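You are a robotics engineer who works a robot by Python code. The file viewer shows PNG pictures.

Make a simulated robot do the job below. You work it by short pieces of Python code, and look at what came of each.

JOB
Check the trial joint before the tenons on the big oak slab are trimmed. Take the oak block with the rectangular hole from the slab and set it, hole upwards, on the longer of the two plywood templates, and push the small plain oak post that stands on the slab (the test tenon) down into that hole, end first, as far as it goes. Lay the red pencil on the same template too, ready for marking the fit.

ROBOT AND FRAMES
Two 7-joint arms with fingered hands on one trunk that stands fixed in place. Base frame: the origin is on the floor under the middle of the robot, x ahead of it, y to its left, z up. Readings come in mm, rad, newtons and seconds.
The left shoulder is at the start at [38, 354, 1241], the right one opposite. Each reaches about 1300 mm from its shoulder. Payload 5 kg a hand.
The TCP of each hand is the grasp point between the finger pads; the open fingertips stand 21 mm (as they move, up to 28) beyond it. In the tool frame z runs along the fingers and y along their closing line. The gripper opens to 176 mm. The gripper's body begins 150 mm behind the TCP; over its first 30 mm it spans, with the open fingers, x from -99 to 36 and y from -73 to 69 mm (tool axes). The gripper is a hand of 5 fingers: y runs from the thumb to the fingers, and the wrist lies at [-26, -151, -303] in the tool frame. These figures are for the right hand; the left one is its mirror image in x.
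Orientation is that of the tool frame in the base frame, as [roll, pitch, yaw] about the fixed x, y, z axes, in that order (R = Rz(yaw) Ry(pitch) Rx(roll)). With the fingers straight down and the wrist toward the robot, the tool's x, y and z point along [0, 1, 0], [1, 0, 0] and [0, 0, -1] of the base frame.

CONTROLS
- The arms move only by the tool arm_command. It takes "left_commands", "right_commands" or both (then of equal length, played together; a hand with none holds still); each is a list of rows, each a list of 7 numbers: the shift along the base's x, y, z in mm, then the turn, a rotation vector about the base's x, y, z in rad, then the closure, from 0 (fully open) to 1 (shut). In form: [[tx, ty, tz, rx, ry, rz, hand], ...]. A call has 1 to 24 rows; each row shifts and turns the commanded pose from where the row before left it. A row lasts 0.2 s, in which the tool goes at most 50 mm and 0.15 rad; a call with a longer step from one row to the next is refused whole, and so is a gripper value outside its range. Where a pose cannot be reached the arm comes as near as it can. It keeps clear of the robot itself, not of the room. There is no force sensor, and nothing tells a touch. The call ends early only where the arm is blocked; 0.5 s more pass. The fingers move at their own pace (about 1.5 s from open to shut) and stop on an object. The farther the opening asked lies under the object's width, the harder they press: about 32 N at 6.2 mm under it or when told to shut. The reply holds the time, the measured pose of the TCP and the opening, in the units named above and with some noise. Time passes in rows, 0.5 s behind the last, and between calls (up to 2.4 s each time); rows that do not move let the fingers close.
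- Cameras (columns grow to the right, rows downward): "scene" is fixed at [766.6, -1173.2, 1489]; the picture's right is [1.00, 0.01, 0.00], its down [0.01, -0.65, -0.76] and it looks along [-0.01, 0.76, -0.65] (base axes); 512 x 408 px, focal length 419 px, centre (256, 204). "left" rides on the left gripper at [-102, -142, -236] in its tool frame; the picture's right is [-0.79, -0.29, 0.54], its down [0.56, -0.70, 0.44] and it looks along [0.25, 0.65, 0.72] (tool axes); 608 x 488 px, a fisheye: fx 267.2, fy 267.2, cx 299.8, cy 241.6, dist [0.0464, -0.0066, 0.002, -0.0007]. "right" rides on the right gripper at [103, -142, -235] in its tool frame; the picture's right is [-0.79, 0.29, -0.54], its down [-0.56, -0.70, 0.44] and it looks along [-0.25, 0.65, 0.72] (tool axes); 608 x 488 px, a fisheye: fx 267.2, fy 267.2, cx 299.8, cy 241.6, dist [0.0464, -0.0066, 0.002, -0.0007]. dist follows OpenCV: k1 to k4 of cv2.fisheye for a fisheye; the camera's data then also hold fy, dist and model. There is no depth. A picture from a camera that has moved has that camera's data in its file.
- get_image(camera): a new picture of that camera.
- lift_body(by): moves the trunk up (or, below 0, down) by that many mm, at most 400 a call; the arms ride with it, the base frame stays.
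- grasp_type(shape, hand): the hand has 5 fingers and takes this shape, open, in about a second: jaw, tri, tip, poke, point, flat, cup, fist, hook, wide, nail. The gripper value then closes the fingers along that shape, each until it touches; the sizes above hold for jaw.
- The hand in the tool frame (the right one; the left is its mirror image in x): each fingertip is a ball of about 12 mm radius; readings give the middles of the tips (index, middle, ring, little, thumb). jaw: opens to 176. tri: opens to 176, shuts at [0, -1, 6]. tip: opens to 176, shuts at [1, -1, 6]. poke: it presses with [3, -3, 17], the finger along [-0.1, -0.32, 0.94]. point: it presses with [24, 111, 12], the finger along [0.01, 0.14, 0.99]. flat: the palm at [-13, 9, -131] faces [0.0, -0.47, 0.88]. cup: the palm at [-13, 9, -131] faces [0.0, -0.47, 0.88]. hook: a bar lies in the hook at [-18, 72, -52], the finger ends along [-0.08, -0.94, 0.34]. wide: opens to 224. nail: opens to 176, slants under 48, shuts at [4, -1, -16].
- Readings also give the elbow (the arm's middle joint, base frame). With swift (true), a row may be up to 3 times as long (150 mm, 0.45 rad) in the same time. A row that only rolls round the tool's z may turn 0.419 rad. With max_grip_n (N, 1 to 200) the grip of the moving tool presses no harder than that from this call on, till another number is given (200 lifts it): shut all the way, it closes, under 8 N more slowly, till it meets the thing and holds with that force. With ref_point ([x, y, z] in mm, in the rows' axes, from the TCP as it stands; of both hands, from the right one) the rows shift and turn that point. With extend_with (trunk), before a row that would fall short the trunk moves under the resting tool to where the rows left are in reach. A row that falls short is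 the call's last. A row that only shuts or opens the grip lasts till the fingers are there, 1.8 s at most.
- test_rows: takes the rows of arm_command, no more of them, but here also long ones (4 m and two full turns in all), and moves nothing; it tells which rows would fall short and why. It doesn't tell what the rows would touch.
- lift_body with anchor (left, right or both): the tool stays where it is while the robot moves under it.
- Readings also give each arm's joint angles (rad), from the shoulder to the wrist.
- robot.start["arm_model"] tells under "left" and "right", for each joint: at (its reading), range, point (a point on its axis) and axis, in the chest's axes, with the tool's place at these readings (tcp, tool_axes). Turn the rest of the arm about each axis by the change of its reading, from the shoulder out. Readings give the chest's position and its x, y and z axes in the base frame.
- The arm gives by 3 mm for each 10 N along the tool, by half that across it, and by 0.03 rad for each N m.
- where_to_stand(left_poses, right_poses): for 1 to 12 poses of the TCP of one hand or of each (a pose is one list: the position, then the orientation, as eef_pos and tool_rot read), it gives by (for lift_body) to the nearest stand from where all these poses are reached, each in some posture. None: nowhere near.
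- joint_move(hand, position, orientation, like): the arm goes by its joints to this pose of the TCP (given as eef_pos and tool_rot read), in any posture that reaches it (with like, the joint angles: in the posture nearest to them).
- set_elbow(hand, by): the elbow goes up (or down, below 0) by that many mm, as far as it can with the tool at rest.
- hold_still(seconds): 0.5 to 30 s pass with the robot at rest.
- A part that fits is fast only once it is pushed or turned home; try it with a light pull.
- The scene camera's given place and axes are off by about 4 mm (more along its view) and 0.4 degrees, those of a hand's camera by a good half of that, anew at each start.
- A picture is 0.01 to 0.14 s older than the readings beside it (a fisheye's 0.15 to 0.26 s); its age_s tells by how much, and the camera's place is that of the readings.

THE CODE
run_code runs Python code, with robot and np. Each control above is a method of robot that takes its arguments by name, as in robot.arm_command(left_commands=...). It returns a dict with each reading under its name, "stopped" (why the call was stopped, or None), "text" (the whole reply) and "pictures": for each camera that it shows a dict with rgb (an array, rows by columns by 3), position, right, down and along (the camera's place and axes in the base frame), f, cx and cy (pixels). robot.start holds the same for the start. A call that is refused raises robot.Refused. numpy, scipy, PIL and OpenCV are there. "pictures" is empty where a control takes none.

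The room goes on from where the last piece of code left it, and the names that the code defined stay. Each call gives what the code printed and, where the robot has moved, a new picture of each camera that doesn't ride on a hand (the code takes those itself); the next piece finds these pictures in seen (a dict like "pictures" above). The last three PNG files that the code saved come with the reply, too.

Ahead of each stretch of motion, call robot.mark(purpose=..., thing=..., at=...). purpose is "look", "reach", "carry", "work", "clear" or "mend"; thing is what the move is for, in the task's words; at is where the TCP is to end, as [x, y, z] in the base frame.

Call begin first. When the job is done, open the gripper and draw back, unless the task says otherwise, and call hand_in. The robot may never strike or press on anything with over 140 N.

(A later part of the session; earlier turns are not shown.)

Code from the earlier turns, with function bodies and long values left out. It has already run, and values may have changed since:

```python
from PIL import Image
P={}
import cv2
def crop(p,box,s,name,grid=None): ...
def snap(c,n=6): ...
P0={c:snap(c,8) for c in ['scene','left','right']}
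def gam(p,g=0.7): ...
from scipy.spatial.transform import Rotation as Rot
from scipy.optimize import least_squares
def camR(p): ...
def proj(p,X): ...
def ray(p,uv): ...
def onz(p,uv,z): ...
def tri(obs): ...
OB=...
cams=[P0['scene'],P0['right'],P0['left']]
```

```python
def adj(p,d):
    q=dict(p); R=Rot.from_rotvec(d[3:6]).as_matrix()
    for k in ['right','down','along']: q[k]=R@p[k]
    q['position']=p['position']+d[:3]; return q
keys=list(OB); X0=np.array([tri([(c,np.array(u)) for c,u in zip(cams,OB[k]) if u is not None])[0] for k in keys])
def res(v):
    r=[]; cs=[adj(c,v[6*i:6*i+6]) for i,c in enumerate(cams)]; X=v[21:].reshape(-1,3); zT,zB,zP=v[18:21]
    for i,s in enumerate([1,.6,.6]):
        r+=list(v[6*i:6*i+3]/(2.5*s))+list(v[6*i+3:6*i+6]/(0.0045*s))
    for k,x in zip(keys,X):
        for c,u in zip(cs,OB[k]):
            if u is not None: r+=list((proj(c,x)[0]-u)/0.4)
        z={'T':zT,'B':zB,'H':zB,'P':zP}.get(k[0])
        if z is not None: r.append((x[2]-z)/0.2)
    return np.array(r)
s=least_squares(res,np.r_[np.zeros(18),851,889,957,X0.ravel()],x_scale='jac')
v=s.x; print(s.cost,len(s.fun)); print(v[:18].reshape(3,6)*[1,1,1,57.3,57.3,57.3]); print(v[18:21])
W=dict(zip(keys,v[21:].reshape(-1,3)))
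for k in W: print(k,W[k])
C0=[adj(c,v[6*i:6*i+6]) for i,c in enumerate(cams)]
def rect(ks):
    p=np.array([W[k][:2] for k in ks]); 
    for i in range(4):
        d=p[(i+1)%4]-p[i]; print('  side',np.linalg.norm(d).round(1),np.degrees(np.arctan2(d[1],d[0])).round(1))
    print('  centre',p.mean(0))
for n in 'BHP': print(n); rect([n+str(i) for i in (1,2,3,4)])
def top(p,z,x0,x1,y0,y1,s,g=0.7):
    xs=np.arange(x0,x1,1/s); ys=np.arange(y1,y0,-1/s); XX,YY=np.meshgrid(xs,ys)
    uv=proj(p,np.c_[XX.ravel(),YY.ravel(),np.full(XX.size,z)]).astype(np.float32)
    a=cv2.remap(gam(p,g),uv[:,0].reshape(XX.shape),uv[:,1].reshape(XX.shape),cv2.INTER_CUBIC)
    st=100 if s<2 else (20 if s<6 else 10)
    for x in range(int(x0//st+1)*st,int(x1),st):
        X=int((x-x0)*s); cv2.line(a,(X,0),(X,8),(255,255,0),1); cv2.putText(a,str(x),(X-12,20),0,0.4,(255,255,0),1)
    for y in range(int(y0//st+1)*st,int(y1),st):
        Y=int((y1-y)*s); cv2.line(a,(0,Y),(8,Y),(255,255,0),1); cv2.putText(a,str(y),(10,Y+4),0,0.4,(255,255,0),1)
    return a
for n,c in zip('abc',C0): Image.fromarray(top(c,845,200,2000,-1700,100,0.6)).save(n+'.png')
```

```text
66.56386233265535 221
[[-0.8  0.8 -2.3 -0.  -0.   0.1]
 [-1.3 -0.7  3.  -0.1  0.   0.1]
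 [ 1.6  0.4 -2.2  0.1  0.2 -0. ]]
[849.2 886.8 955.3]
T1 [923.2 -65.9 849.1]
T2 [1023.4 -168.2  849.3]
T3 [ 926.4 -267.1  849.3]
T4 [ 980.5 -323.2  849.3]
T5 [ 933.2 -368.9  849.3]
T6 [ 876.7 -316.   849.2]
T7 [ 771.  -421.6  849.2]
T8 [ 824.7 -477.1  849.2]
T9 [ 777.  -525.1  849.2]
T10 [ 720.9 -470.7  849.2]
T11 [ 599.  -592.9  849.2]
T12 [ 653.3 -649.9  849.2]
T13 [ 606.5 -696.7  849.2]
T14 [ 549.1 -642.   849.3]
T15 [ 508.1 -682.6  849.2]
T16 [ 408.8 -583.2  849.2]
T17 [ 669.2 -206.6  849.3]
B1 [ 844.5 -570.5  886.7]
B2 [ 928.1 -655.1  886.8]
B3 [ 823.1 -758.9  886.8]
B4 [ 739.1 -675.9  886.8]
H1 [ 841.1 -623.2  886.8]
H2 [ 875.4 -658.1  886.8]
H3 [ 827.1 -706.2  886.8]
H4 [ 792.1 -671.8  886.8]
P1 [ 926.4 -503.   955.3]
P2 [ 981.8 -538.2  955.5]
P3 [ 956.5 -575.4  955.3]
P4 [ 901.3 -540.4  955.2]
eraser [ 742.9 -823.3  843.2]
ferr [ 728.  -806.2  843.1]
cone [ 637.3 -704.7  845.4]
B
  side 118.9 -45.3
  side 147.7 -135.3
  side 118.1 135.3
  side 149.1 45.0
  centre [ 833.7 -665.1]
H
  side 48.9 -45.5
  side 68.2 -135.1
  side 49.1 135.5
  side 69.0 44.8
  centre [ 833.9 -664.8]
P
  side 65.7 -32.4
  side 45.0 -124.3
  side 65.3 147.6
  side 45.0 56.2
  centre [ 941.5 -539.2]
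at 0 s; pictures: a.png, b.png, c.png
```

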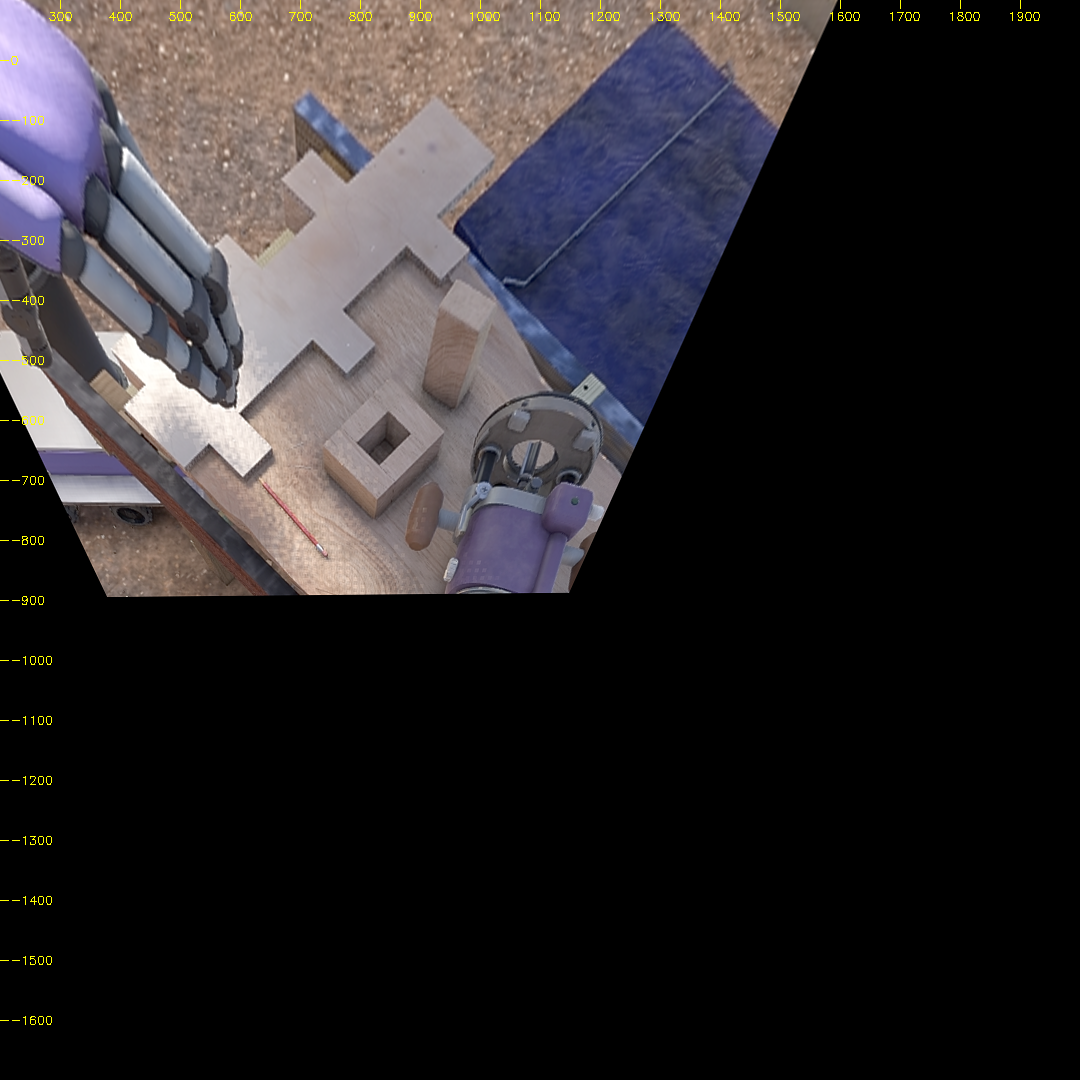

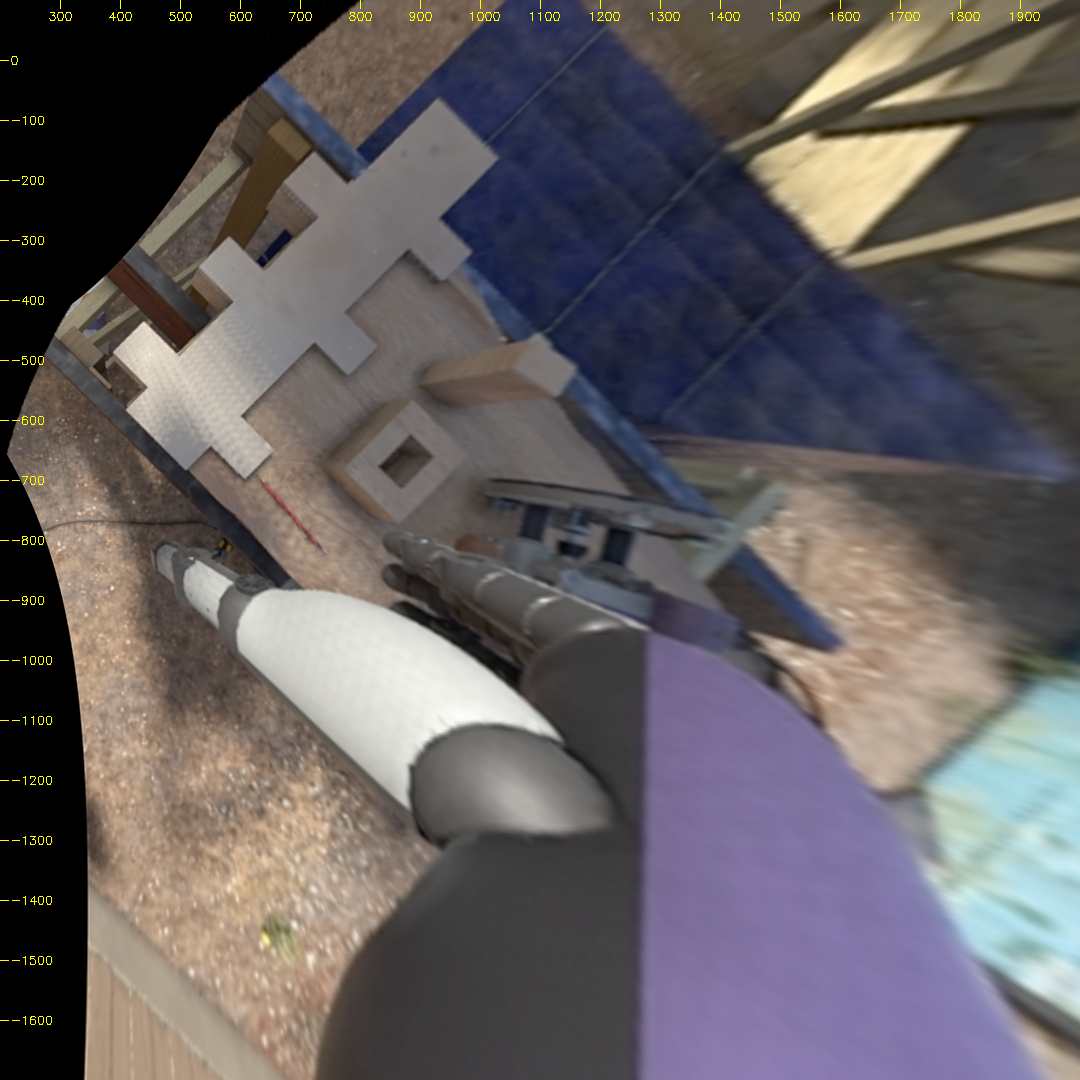

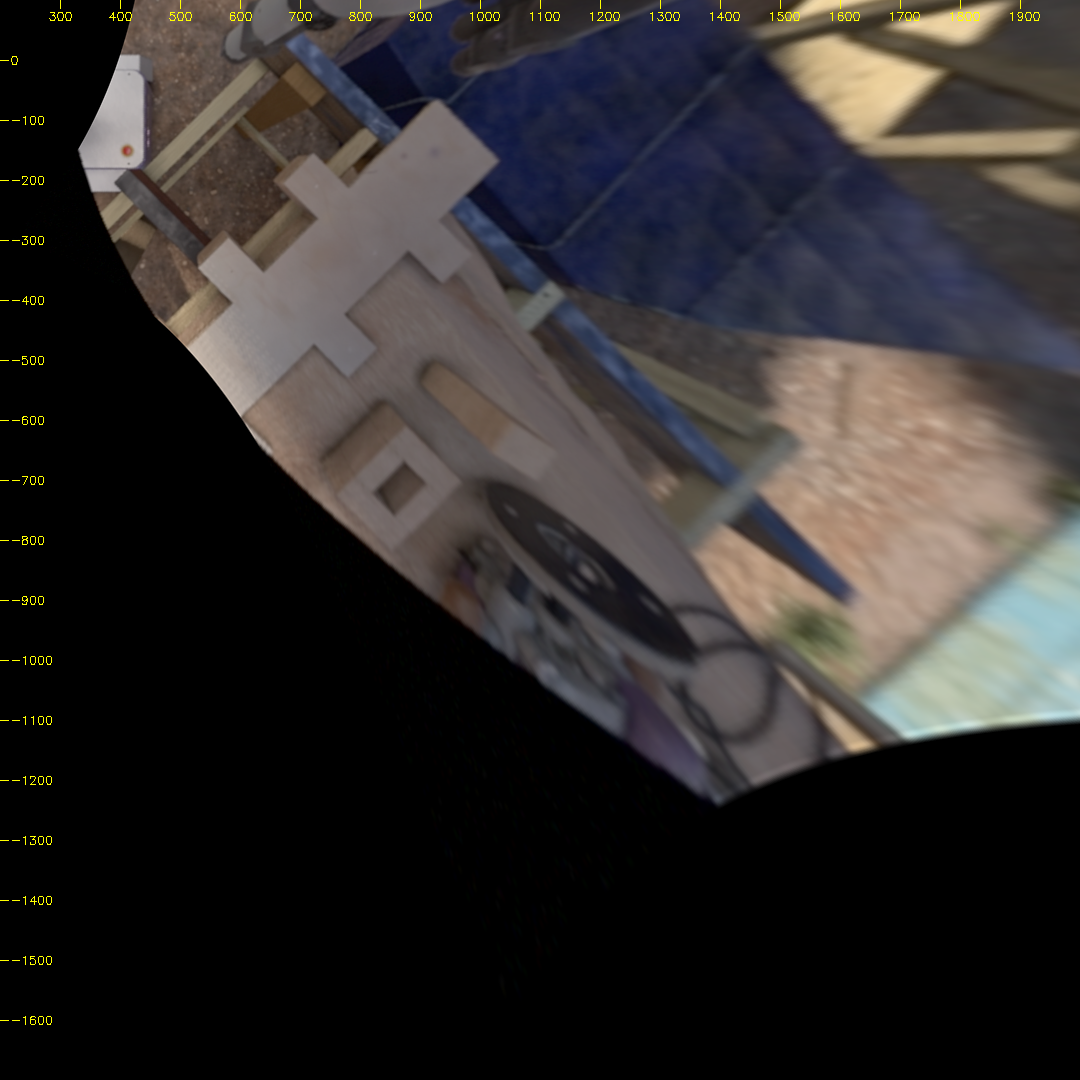

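```python
S,Rr,L=C0
print('handle near end',tri([(S,(341,311)),(Rr,(321,205)),(L,(547,58))]))
print('handle near end2',tri([(S,(341,311)),(Rr,(321,205))]))
for z in (860,880,900,920):
    print(z,[onz(S,u,z) for u in [(341,304.5),(329,311),(324,335),(323,350),(337,362),(353,330)]])
print('disc bottom',tri([(Rr,(293.5,177)),(L,(495,78))]))
# depth of hole / slab level
for nm,top_,uv in [('holebottom',W['H1'],(297,274)),('B3bot',W['B3'],(292,333)),('B2bot',W['B2'],(343,286)),('B4bot',W['B4'],(244.5,293)),('P3bot',W['P3'],(352.5,254)),('P4bot',W['P4'],(323,242))]:
    zs=np.arange(820,880,.25); e=[np.linalg.norm(proj(S,[top_[0],top_[1],z])[0]-uv) for z in zs]; print(nm,zs[np.argmin(e)],min(e))
crop(gam(P0['scene']),(310,180,380,265),14,'a.png',10)
crop(gam(P0['scene']),(235,230,355,340),10,'b.png',10)
crop(gam(P0['left']),(445,20,590,145),8,'c.png',10)
def Rdown(yaw_deg):
    a=np.radians(yaw_deg); y=np.array([np.cos(a),np.sin(a),0]); z=np.array([0,0,-1.]); return np.c_[np.cross(y,z),y,z]
def rpy(R): return list(Rot.from_matrix(R).as_euler('xyz'))
poses=[[841,-658,868]+rpy(Rdown(-45)),[687,-404,880]+rpy(Rdown(-45)),[943,-536,935]+rpy(Rdown(-33)),[680,-411,1010]+rpy(Rdown(45)),[680,-411,940]+rpy(Rdown(45)),[685,-758,855]+rpy(Rdown(42)),[530,-570,865]+rpy(Rdown(42))]
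print(robot.where_to_stand(right_poses=poses)['text'])
```

```text
handle near end (array([ 893.1, -777.7,  924.3]), [array([-2.5,  2.4]), array([-0.4, -1. ]), array([-1. , -1.1])])
handle near end2 (array([ 894.6, -777.8,  925.5]), [array([-1.5,  2. ]), array([ 0. , -1.6])])
860 [array([ 914.8, -713.7,  860. ]), array([ 891.5, -727.8,  860. ]), array([ 877.1, -776. ,  860. ]), array([ 872.3, -803.8,  860. ]), array([ 892.3, -824.6,  860. ]), array([ 927.7, -765.9,  860. ])]
880 [array([ 910.1, -728.3,  880. ]), array([ 887.5, -742. ,  880. ]), array([ 873.6, -788.7,  880. ]), array([ 868.9, -815.5,  880. ]), array([ 888.3, -835.7,  880. ]), array([ 922.5, -778.9,  880. ])]
900 [array([ 905.3, -743. ,  900. ]), array([ 883.5, -756.2,  900. ]), array([ 870. , -801.3,  900. ]), array([ 865.5, -827.3,  900. ]), array([ 884.3, -846.8,  900. ]), array([ 917.3, -791.9,  900. ])]
920 [array([ 900.6, -757.6,  920. ]), array([ 879.5, -770.4,  920. ]), array([ 866.5, -814. ,  920. ]), array([ 862.1, -839.1,  920. ]), array([ 880.2, -857.9,  920. ]), array([ 912.2, -804.8,  920. ])]
disc bottom (array([1009.1, -699.1,  850.5]), [array([-0.3,  0.3]), array([-0.2, -0.4])])
holebottom 836.25 1.003283185823833
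B3bot 838.75 1.258325358512091
B2bot 839.5 0.9321075096267357
B4bot 842.0 0.26992372961128713
P3bot 845.25 2.0602833925775212
P4bot 843.5 1.1126883128289513
by: 0.0
at 0 s; pictures: scene, a.png, b.png, c.png
```

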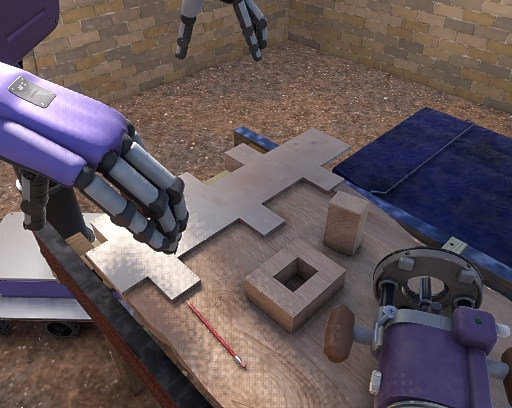

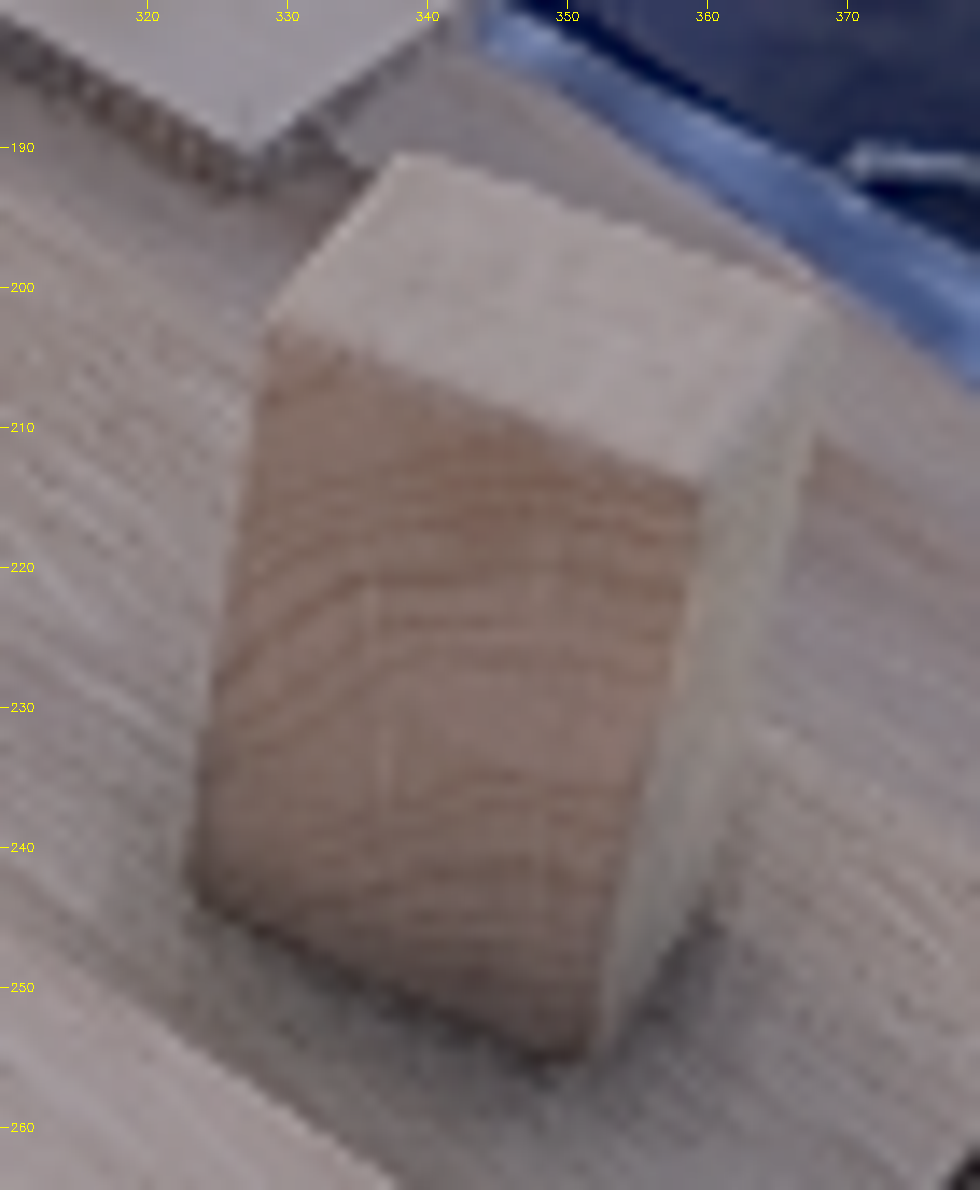

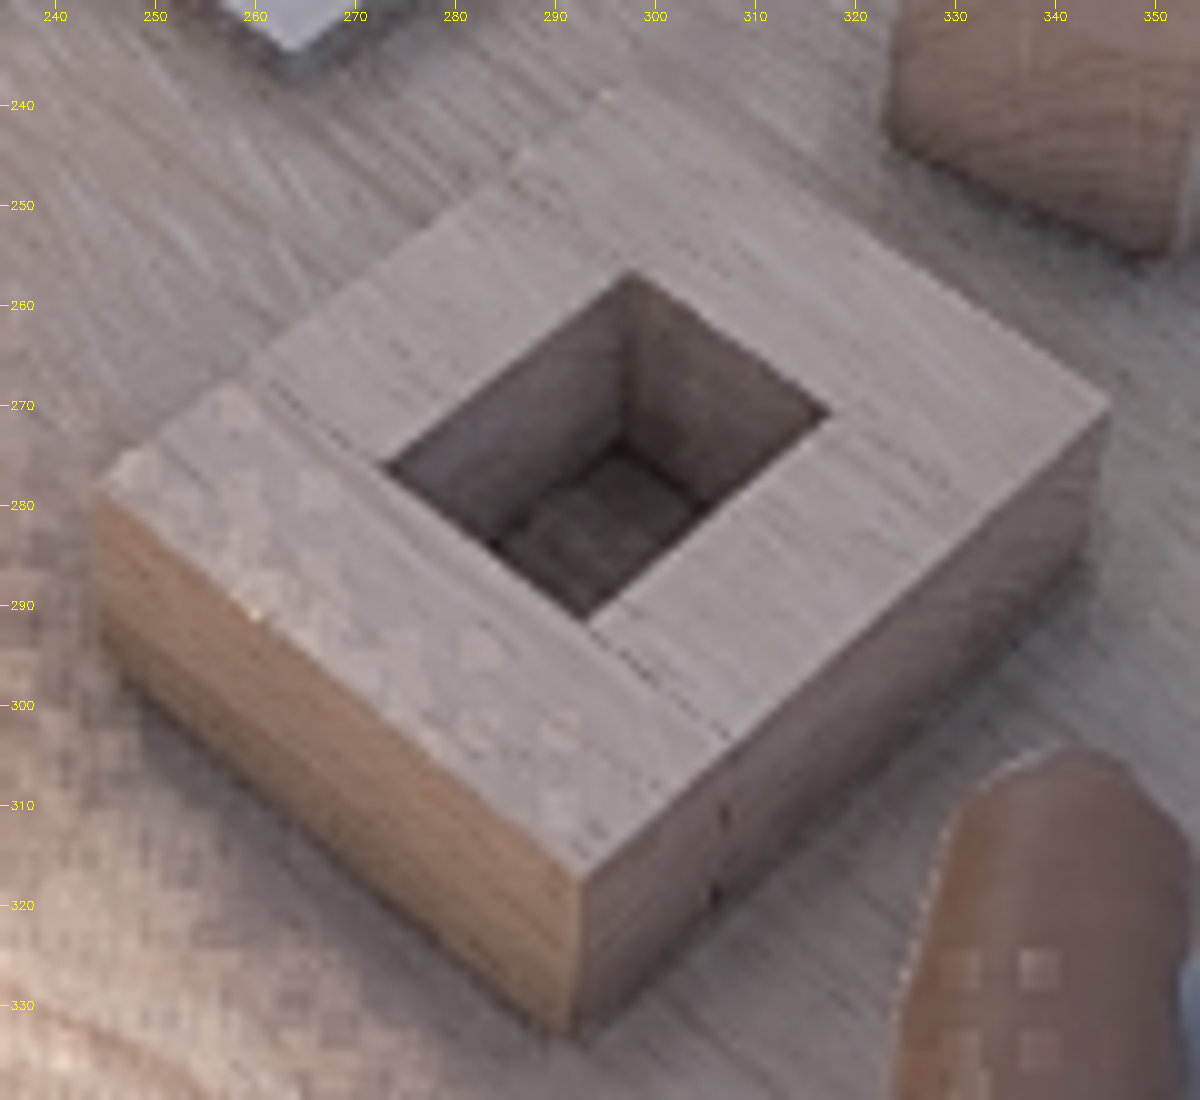

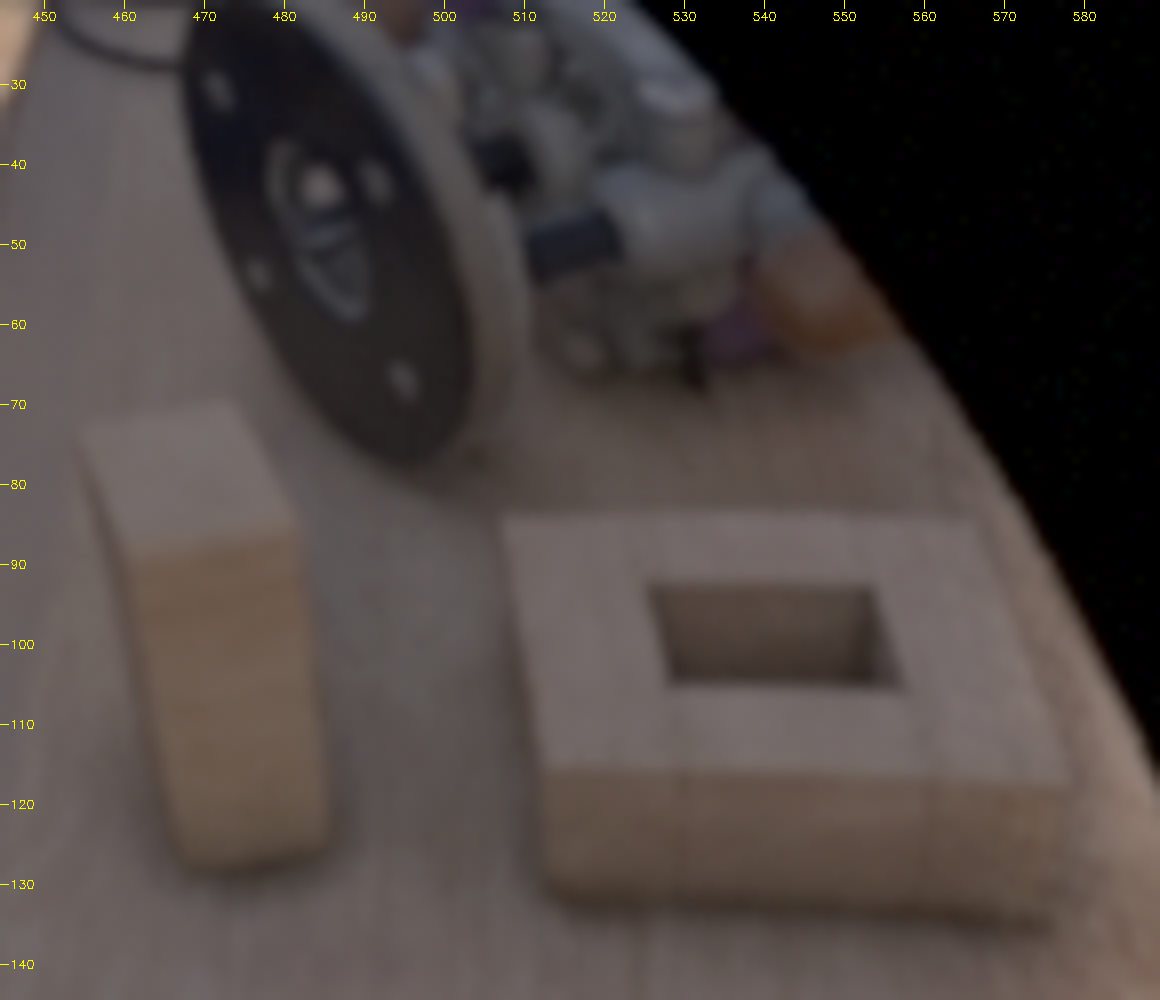

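```python
def ony(p,uv,y):
    d=ray(p,uv); return p['position']+d*(y-p['position'][1])/d[1]
tcp=np.array(robot.start['right_eef_pos'])
for nm,uv,xt in [('pip',(184,183),-19),('dip',(188.5,217),-19),('dip2',(186,229),-19),('pipR',(171,210),-48),('mcp',(134,143),-19)]:
    X=ony(S,uv,tcp[1]+xt); print(nm,'y',(X-tcp)[0].round(),'z',-(X-tcp)[2].round())
tl=np.array(robot.start['left_eef_pos'])
for nm,uv,xt in [('pip',(266.5,22),19),('dip',(267,43),19),('idx',(253,32),-11),('th',(175.5,48),0),('th',(181,20),0)]:
    X=ony(S,uv,tl[1]+xt); print(nm,'y',(X-tl)[0].round(),'z',-(X-tl)[2].round())
a=gam(P0['scene']).copy(); s=5
a=cv2.resize(a,None,fx=s,fy=s,interpolation=cv2.INTER_CUBIC)
for hand in ('left','right'):
    R=Rot.from_euler('xyz',robot.start[hand+'_tool_rot']).as_matrix()
    for t in robot.start[hand+'_fingertips']:
        u=proj(S,np.array(robot.start[hand+'_eef_pos'])+R@t)[0]; cv2.circle(a,tuple(((u+.5)*s).astype(int)),4,(0,255,0),-1)
Image.fromarray(a[:1400,:1450]).save('a.png')
```

```text
pip y 128.0 z -83.0
dip y 127.0 z -25.0
dip2 y 122.0 z -2.0
pipR y 113.0 z -63.0
mcp y 75.0 z -143.0
pip y 123.0 z -71.0
dip y 125.0 z -18.0
idx y 89.0 z -56.0
th y -114.0 z -11.0
th y -92.0 z -81.0
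at 0 s; pictures: a.png
```

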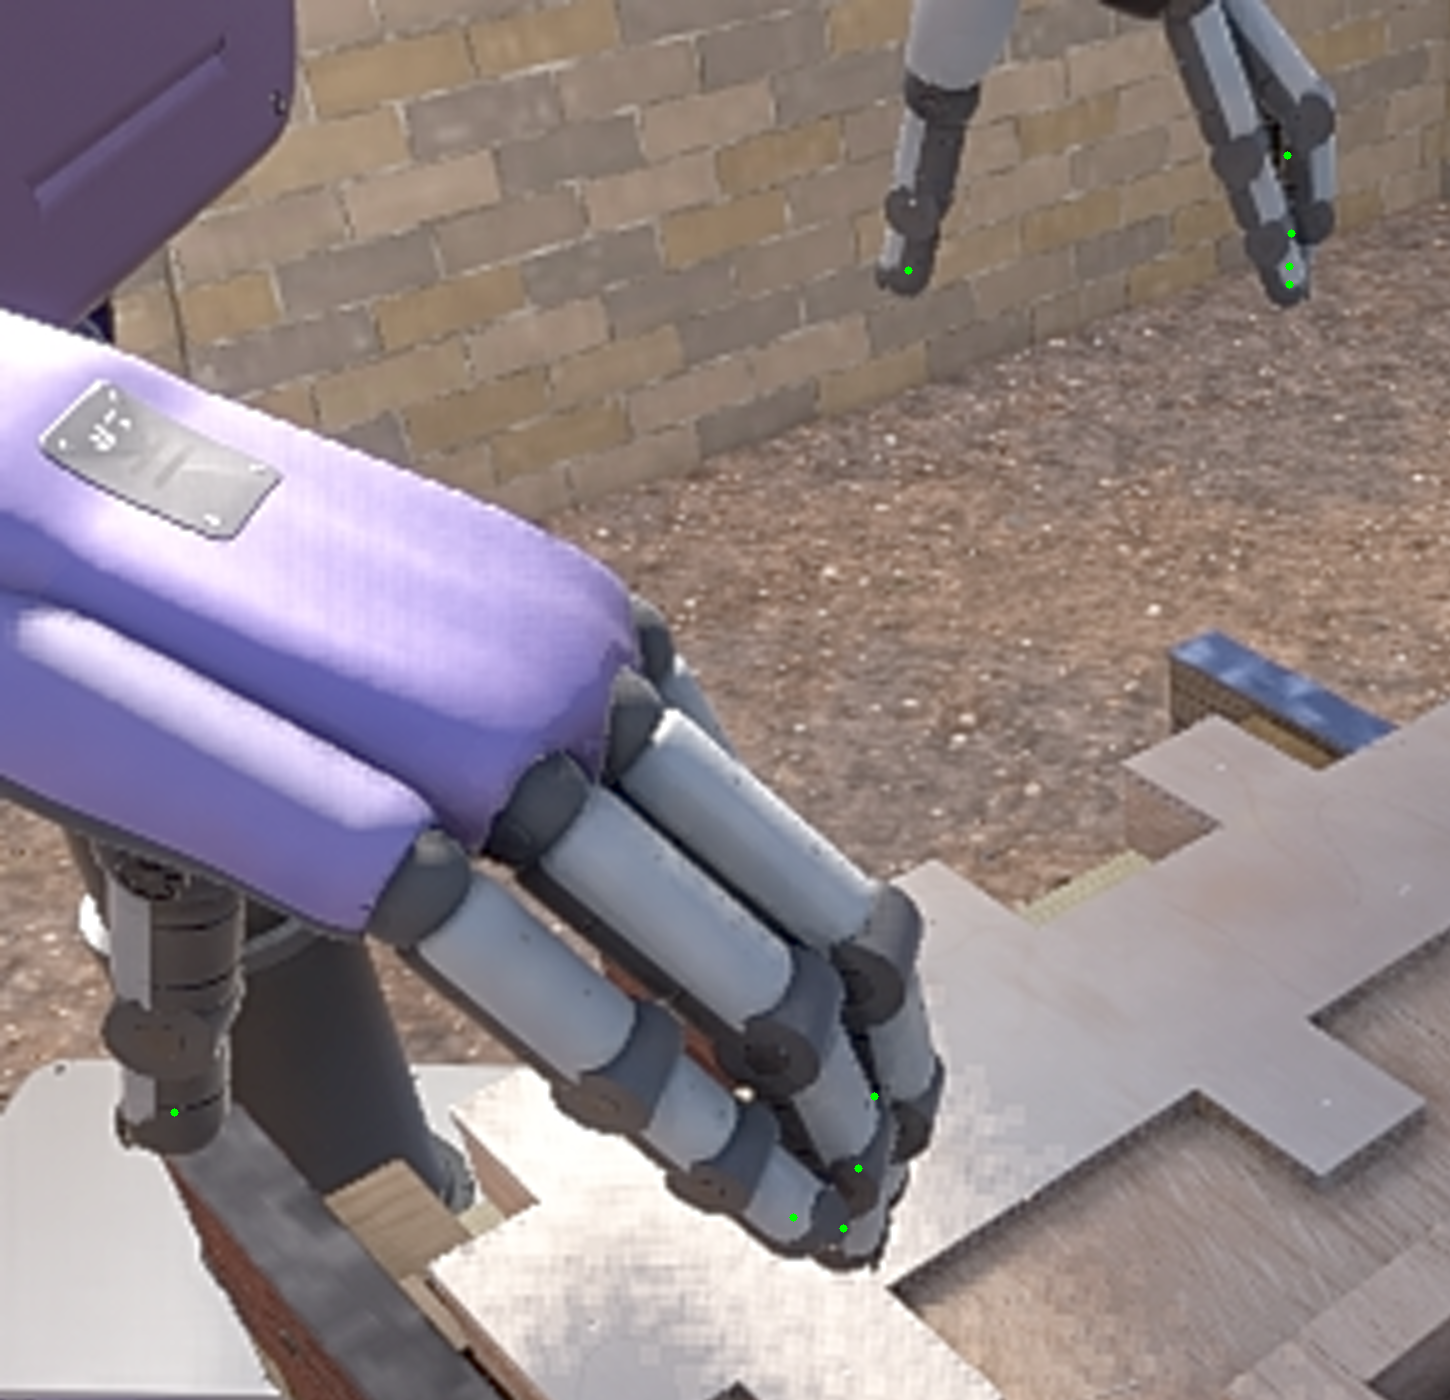

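```python
from scipy.interpolate import CubicSpline, PchipInterpolator
st={'p':np.array(robot.start['right_eef_pos'],float),'R':Rot.from_euler('xyz',robot.start['right_tool_rot']).as_matrix(),'g':0.0}
last=robot.start
def plan(wps,R1=None,g1=None,vmax=45,wmax=0.13,nmin=2,rspan=(0,1),gspan=(0,1),p0=None,R0=None,g0=None):
    p0=st['p'] if p0 is None else np.array(p0,float); R0=st['R'] if R0 is None else R0; g0=st['g'] if g0 is None else g0
    R1=R0 if R1 is None else R1; g1=g0 if g1 is None else g1
    pts=np.array([p0]+[np.array(w,float) for w in wps])
    # round the corners (Chaikin)
    for it in range(4):
        if len(pts)>2:
            q=[pts[0]]
            for i in range(len(pts)-1):
                a,b=pts[i],pts[i+1]
                if i>0: q.append(.75*a+.25*b)
                if i<len(pts)-2: q.append(.25*a+.75*b)
            q.append(pts[-1]); pts=np.array(q)
    d=np.r_[0,np.cumsum(np.linalg.norm(np.diff(pts,axis=0),axis=1))]; Ltot=max(d[-1],1e-9)
    rv=Rot.from_matrix(R1@R0.T).as_rotvec()
    sm=lambda u,sp: (lambda t: t*t*(3-2*t) if sp!=(0,1) else t)(np.clip((u-sp[0])/(sp[1]-sp[0]),0,1))
    for n in range(nmin,80):
        t=(np.arange(n)+.5)/n; ramp=min(.5,3.0/n) 
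        vel=np.sin(np.pi/2*np.minimum(1,np.minimum(t,1-t)/ramp)); u=np.r_[0,np.cumsum(vel)]/vel.sum()
        P_=np.c_[[np.interp(u*Ltot,d,pts[:,k]) for k in range(3)]].T
        ur=sm(u,rspan); dP=np.diff(P_,axis=0); dR=np.outer(np.diff(ur),rv)
        if np.linalg.norm(dP,axis=1).max()<=vmax and np.linalg.norm(dR,axis=1).max()<=wmax: break
    G=g0+(g1-g0)*sm(u,gspan)[1:]
    return np.c_[dP,dR,np.clip(G,0,1)]
def show(r):
    global last; last=r
    Rm=Rot.from_euler('xyz',r['right_tool_rot']).as_matrix()
    print('t',r['time_s'],'stopped',r['stopped'],'pos',r['right_eef_pos'],'err',np.array(r['right_eef_pos'])-st['p'],'roterr(mrad)',1000*Rot.from_matrix(Rm@st['R'].T).as_rotvec(),'gap',r['right_finger_gap'])
    print('  tips',r['right_fingertips'],'elbow',r['right_elbow'],'q',r['right_joint angles'])
def run(rows,**kw):
    rows=np.array(rows,float)
    for i in range(0,len(rows),24):
        ch=rows[i:i+24]
        r=robot.arm_command(right_commands=ch.tolist(),**kw)
        for w in ch:
            st['p']=st['p']+w[:3]; st['R']=Rot.from_rotvec(w[3:6]).as_matrix()@st['R']; st['g']=w[6]
        show(r)
        if r['stopped']: print(r['text']); break
    return r
def seg(p0,R0,p1,R1,g=0): return list(np.array(p1,float)-p0)+list(Rot.from_matrix(R1@R0.T).as_rotvec())+[g]
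seq=[(st['p'],st['R']),((832,-664,965),Rdown(45)),((832,-664,871),Rdown(45)),((800,-620,930),Rdown(45)),((680,-411,930),Rdown(45)),((680,-411,881),Rdown(45)),((680,-411,960),Rdown(45)),((943,-536,1020),Rdown(-33)),((943,-536,935),Rdown(-33)),((920,-520,1020),Rdown(-33)),((680,-411,1020),Rdown(45)),((680,-411,945),Rdown(45)),((680,-411,1020),Rdown(45)),((685,-758,950),Rdown(42)),((685,-758,850),Rdown(42)),((685,-758,920),Rdown(42)),((530,-570,920),Rdown(45)),((530,-570,860),Rdown(45))]
rows=[seg(np.array(a[0],float),a[1],b[0],b[1]) for a,b in zip(seq,seq[1:])]
print(robot.test_rows(right_commands=rows)['text'])
rows=plan([(790,-672,1050),(832,-664,965)],Rdown(45),rspan=(0,.9)); print(len(rows)); print(rows[:,:3])
```

```text
every row is in reach
right fingertips at the last pose, as now bent (base frame): [[591.0, -491.0, 855.0], [612.0, -512.0, 854.0], [634.0, -532.0, 861.0], [651.0, -554.0, 893.0], [457.0, -641.0, 857.0]]
13
[[  7.8   1.8  -0.9]
 [ 21.3   5.   -2.4]
 [ 29.1   6.9  -3.3]
 [ 30.1   7.1  -3.5]
 [ 30.1   7.1  -3.6]
 [ 30.    7.1  -4.2]
 [ 29.9   7.   -5.2]
 [ 29.5   6.9  -7.2]
 [ 28.2   6.5 -11.4]
 [ 23.8   5.2 -19.1]
 [ 16.2   3.3 -25.1]
 [  9.7   1.9 -19.7]
 [  3.6   0.7  -7.2]]
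at 0 s; pictures: scene
```

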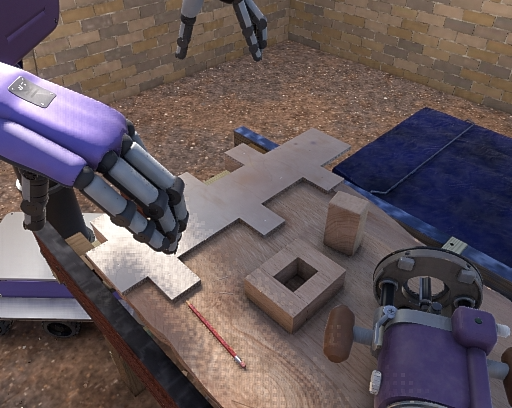

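```python
robot.mark(purpose="reach",thing="oak block with the rectangular hole",at=[834,-665,871])
r=run(plan([(800,-672,1050),(833,-666,960)],Rdown(45),rspan=(0,.9)))
P1={c:snap(c,5) for c in ['scene','left','right']}; r1=r
crop(gam(P1['right']),(0,0,608,488),2,'a.png',20)
crop(gam(P1['scene']),(0,0,512,408),3,'b.png',20)
```

```text
t 5.1 stopped None pos [830.5, -666.0, 960.8] err [-2.5  0.   0.8] roterr(mrad) [-1.  -1.8 -0.2] gap 175.9
  tips [[11.2, 99.4, 5.9], [-18.4, 99.7, 6.5], [-48.1, 101.4, -0.3], [-74.8, 97.6, -31.9], [-0.3, -101.3, 4.0]] elbow [273.3, -777.3, 1367.2] q [-0.913, 2.08, 0.696, 1.279, 2.489, -0.887, -0.993]
at 5 s; pictures: scene, a.png, b.png
```

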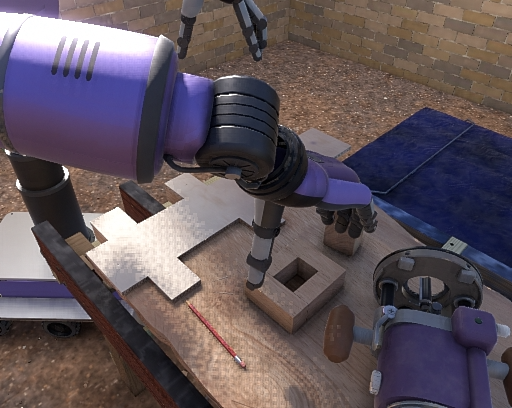

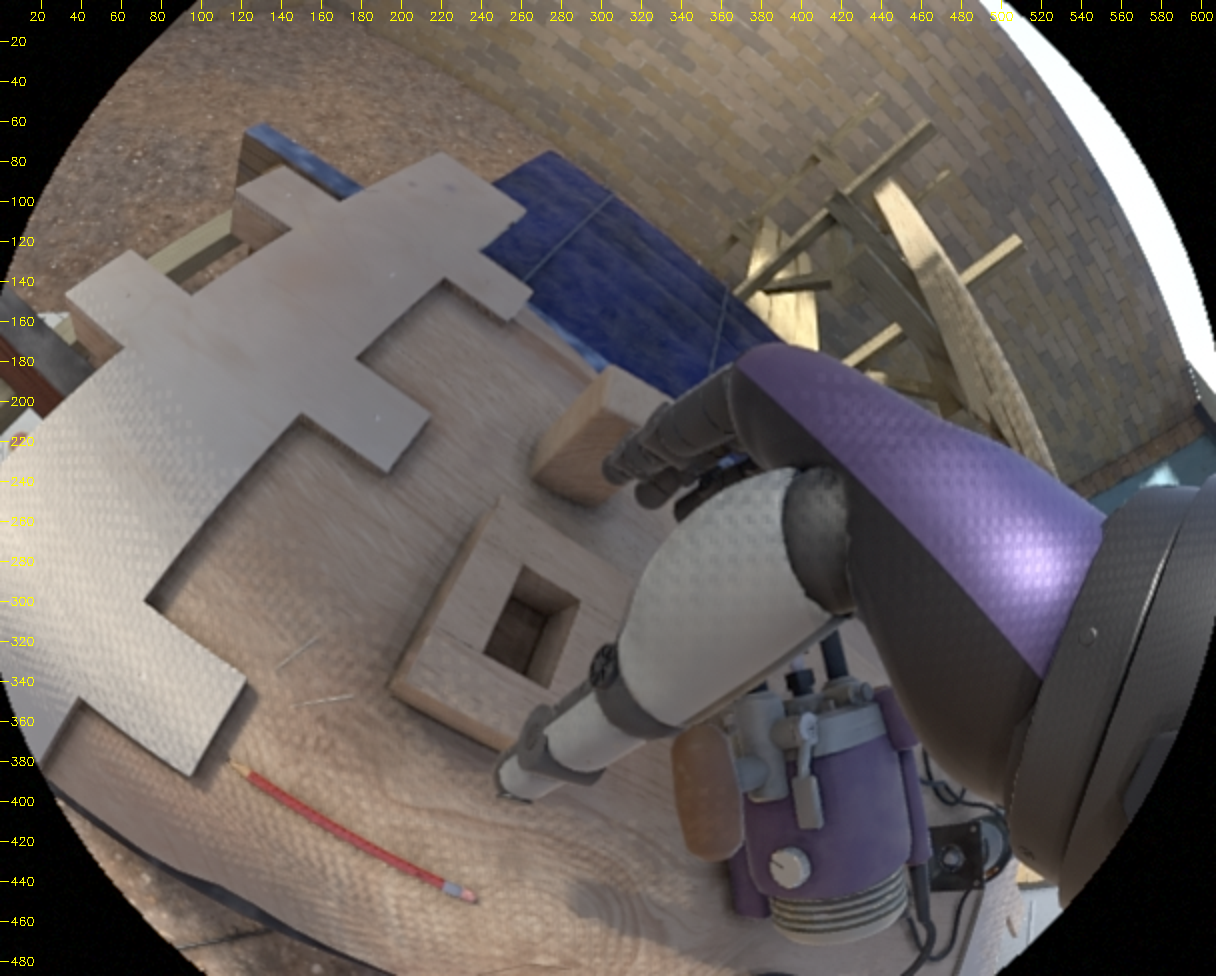

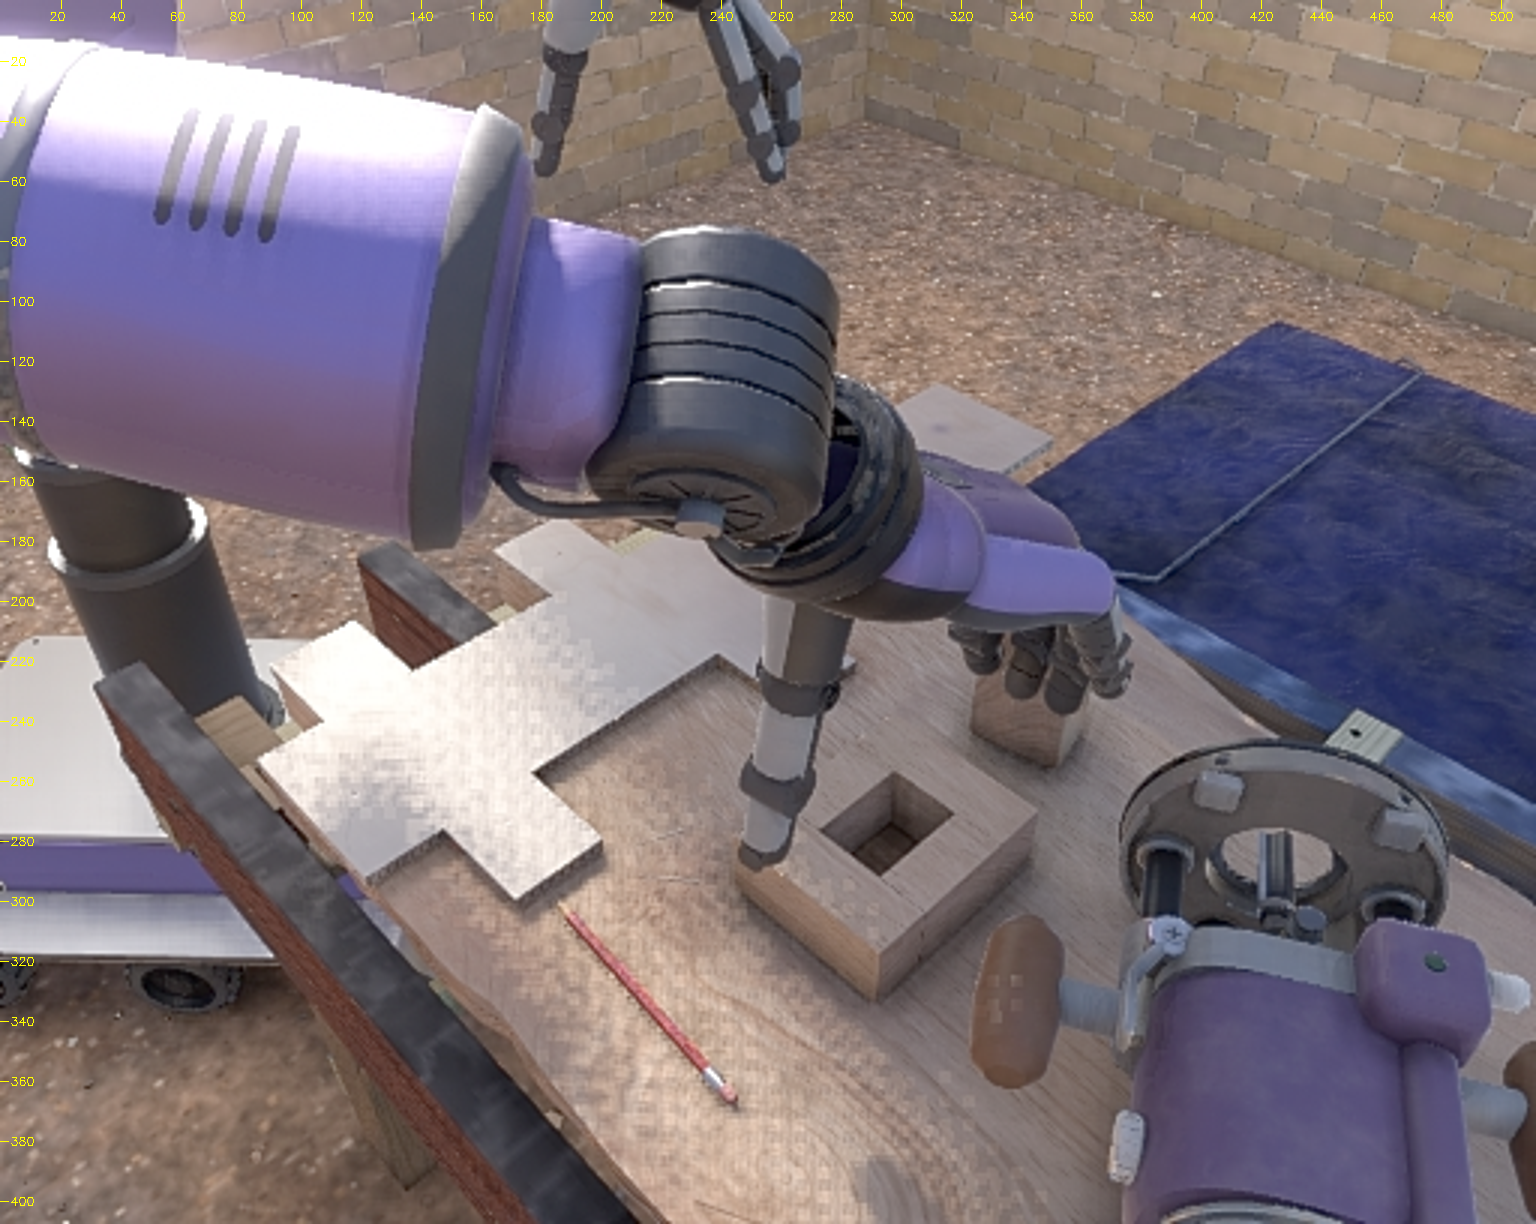

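```python
def overlay(p,box,s,name,lines=(),pts=(),g=0.7):
    a=np.array(Image.fromarray(gam(p,g)).crop(box).resize(((box[2]-box[0])*s,(box[3]-box[1])*s),Image.BICUBIC))
    T=lambda X:((proj(p,X)-box[:2]+.5)*s-.5)
    for A,B in lines:
        u=T(np.linspace(A,B,12)); cv2.polylines(a,[(u*16).round().astype(np.int32)],False,(0,255,0),1,cv2.LINE_AA,4)
    for X in pts:
        u=T(X)[0]; cv2.circle(a,tuple((u*16).round().astype(int)),40,(0,255,255),1,cv2.LINE_AA,4)
    gr=10
    for x in range((box[0]//gr+1)*gr,box[2],gr):
        X=int((x-box[0]+.5)*s); cv2.line(a,(X,0),(X,8),(255,255,0),1); 
        if s>=5 or x%20==0: cv2.putText(a,str(x),(X-12,20),0,0.4,(255,255,0),1)
    for y in range((box[1]//gr+1)*gr,box[3],gr):
        Y=int((y-box[1]+.5)*s); cv2.line(a,(0,Y),(8,Y),(255,255,0),1); cv2.putText(a,str(y),(10,Y+4),0,0.4,(255,255,0),1)
    Image.fromarray(a).save(name)
overlay(P1['right'],(150,160,350,400),6,'a.png',pts=list(W.values()))
overlay(P1['right'],(10,270,260,470),5,'b.png',pts=list(W.values()))
crop(gam(P1['right']),(400,370,560,488),7,'c.png',10)
for u in [(520,455),(505,440),(490,470)]: print(ray(P1['right'],u)*100,onz(P1['right'],u,845))
for c in P1: print({k:v for k,v in P1[c].items() if k in('position','along')})
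print(r1['left_eef_pos'],r1['left_tool_rot'],r1['chest position'])
```

```text
[ 71.7 -64.9 -25.5] [ 1639.3 -1582.2   845. ]
[ 74.  -60.1 -30.2] [ 1516.5 -1390.6   845. ]
[ 66.9 -66.  -34.1] [ 1342.9 -1370.    845. ]
{'position': array([  766.6, -1173.2,  1489. ]), 'along': array([-0. ,  0.8, -0.6])}
{'position': array([ 516.3, -175.4, 1311.1]), 'along': array([ 0.7,  0.3, -0.7])}
{'position': array([ 656.8, -692.9, 1195.2]), 'along': array([ 0.6,  0.3, -0.7])}
[657.3, -72.8, 1074.1] [-3.141, -0.002, 1.57] [34.4, -0.4, 1244.1]
at 5 s; pictures: a.png, b.png, c.png
```

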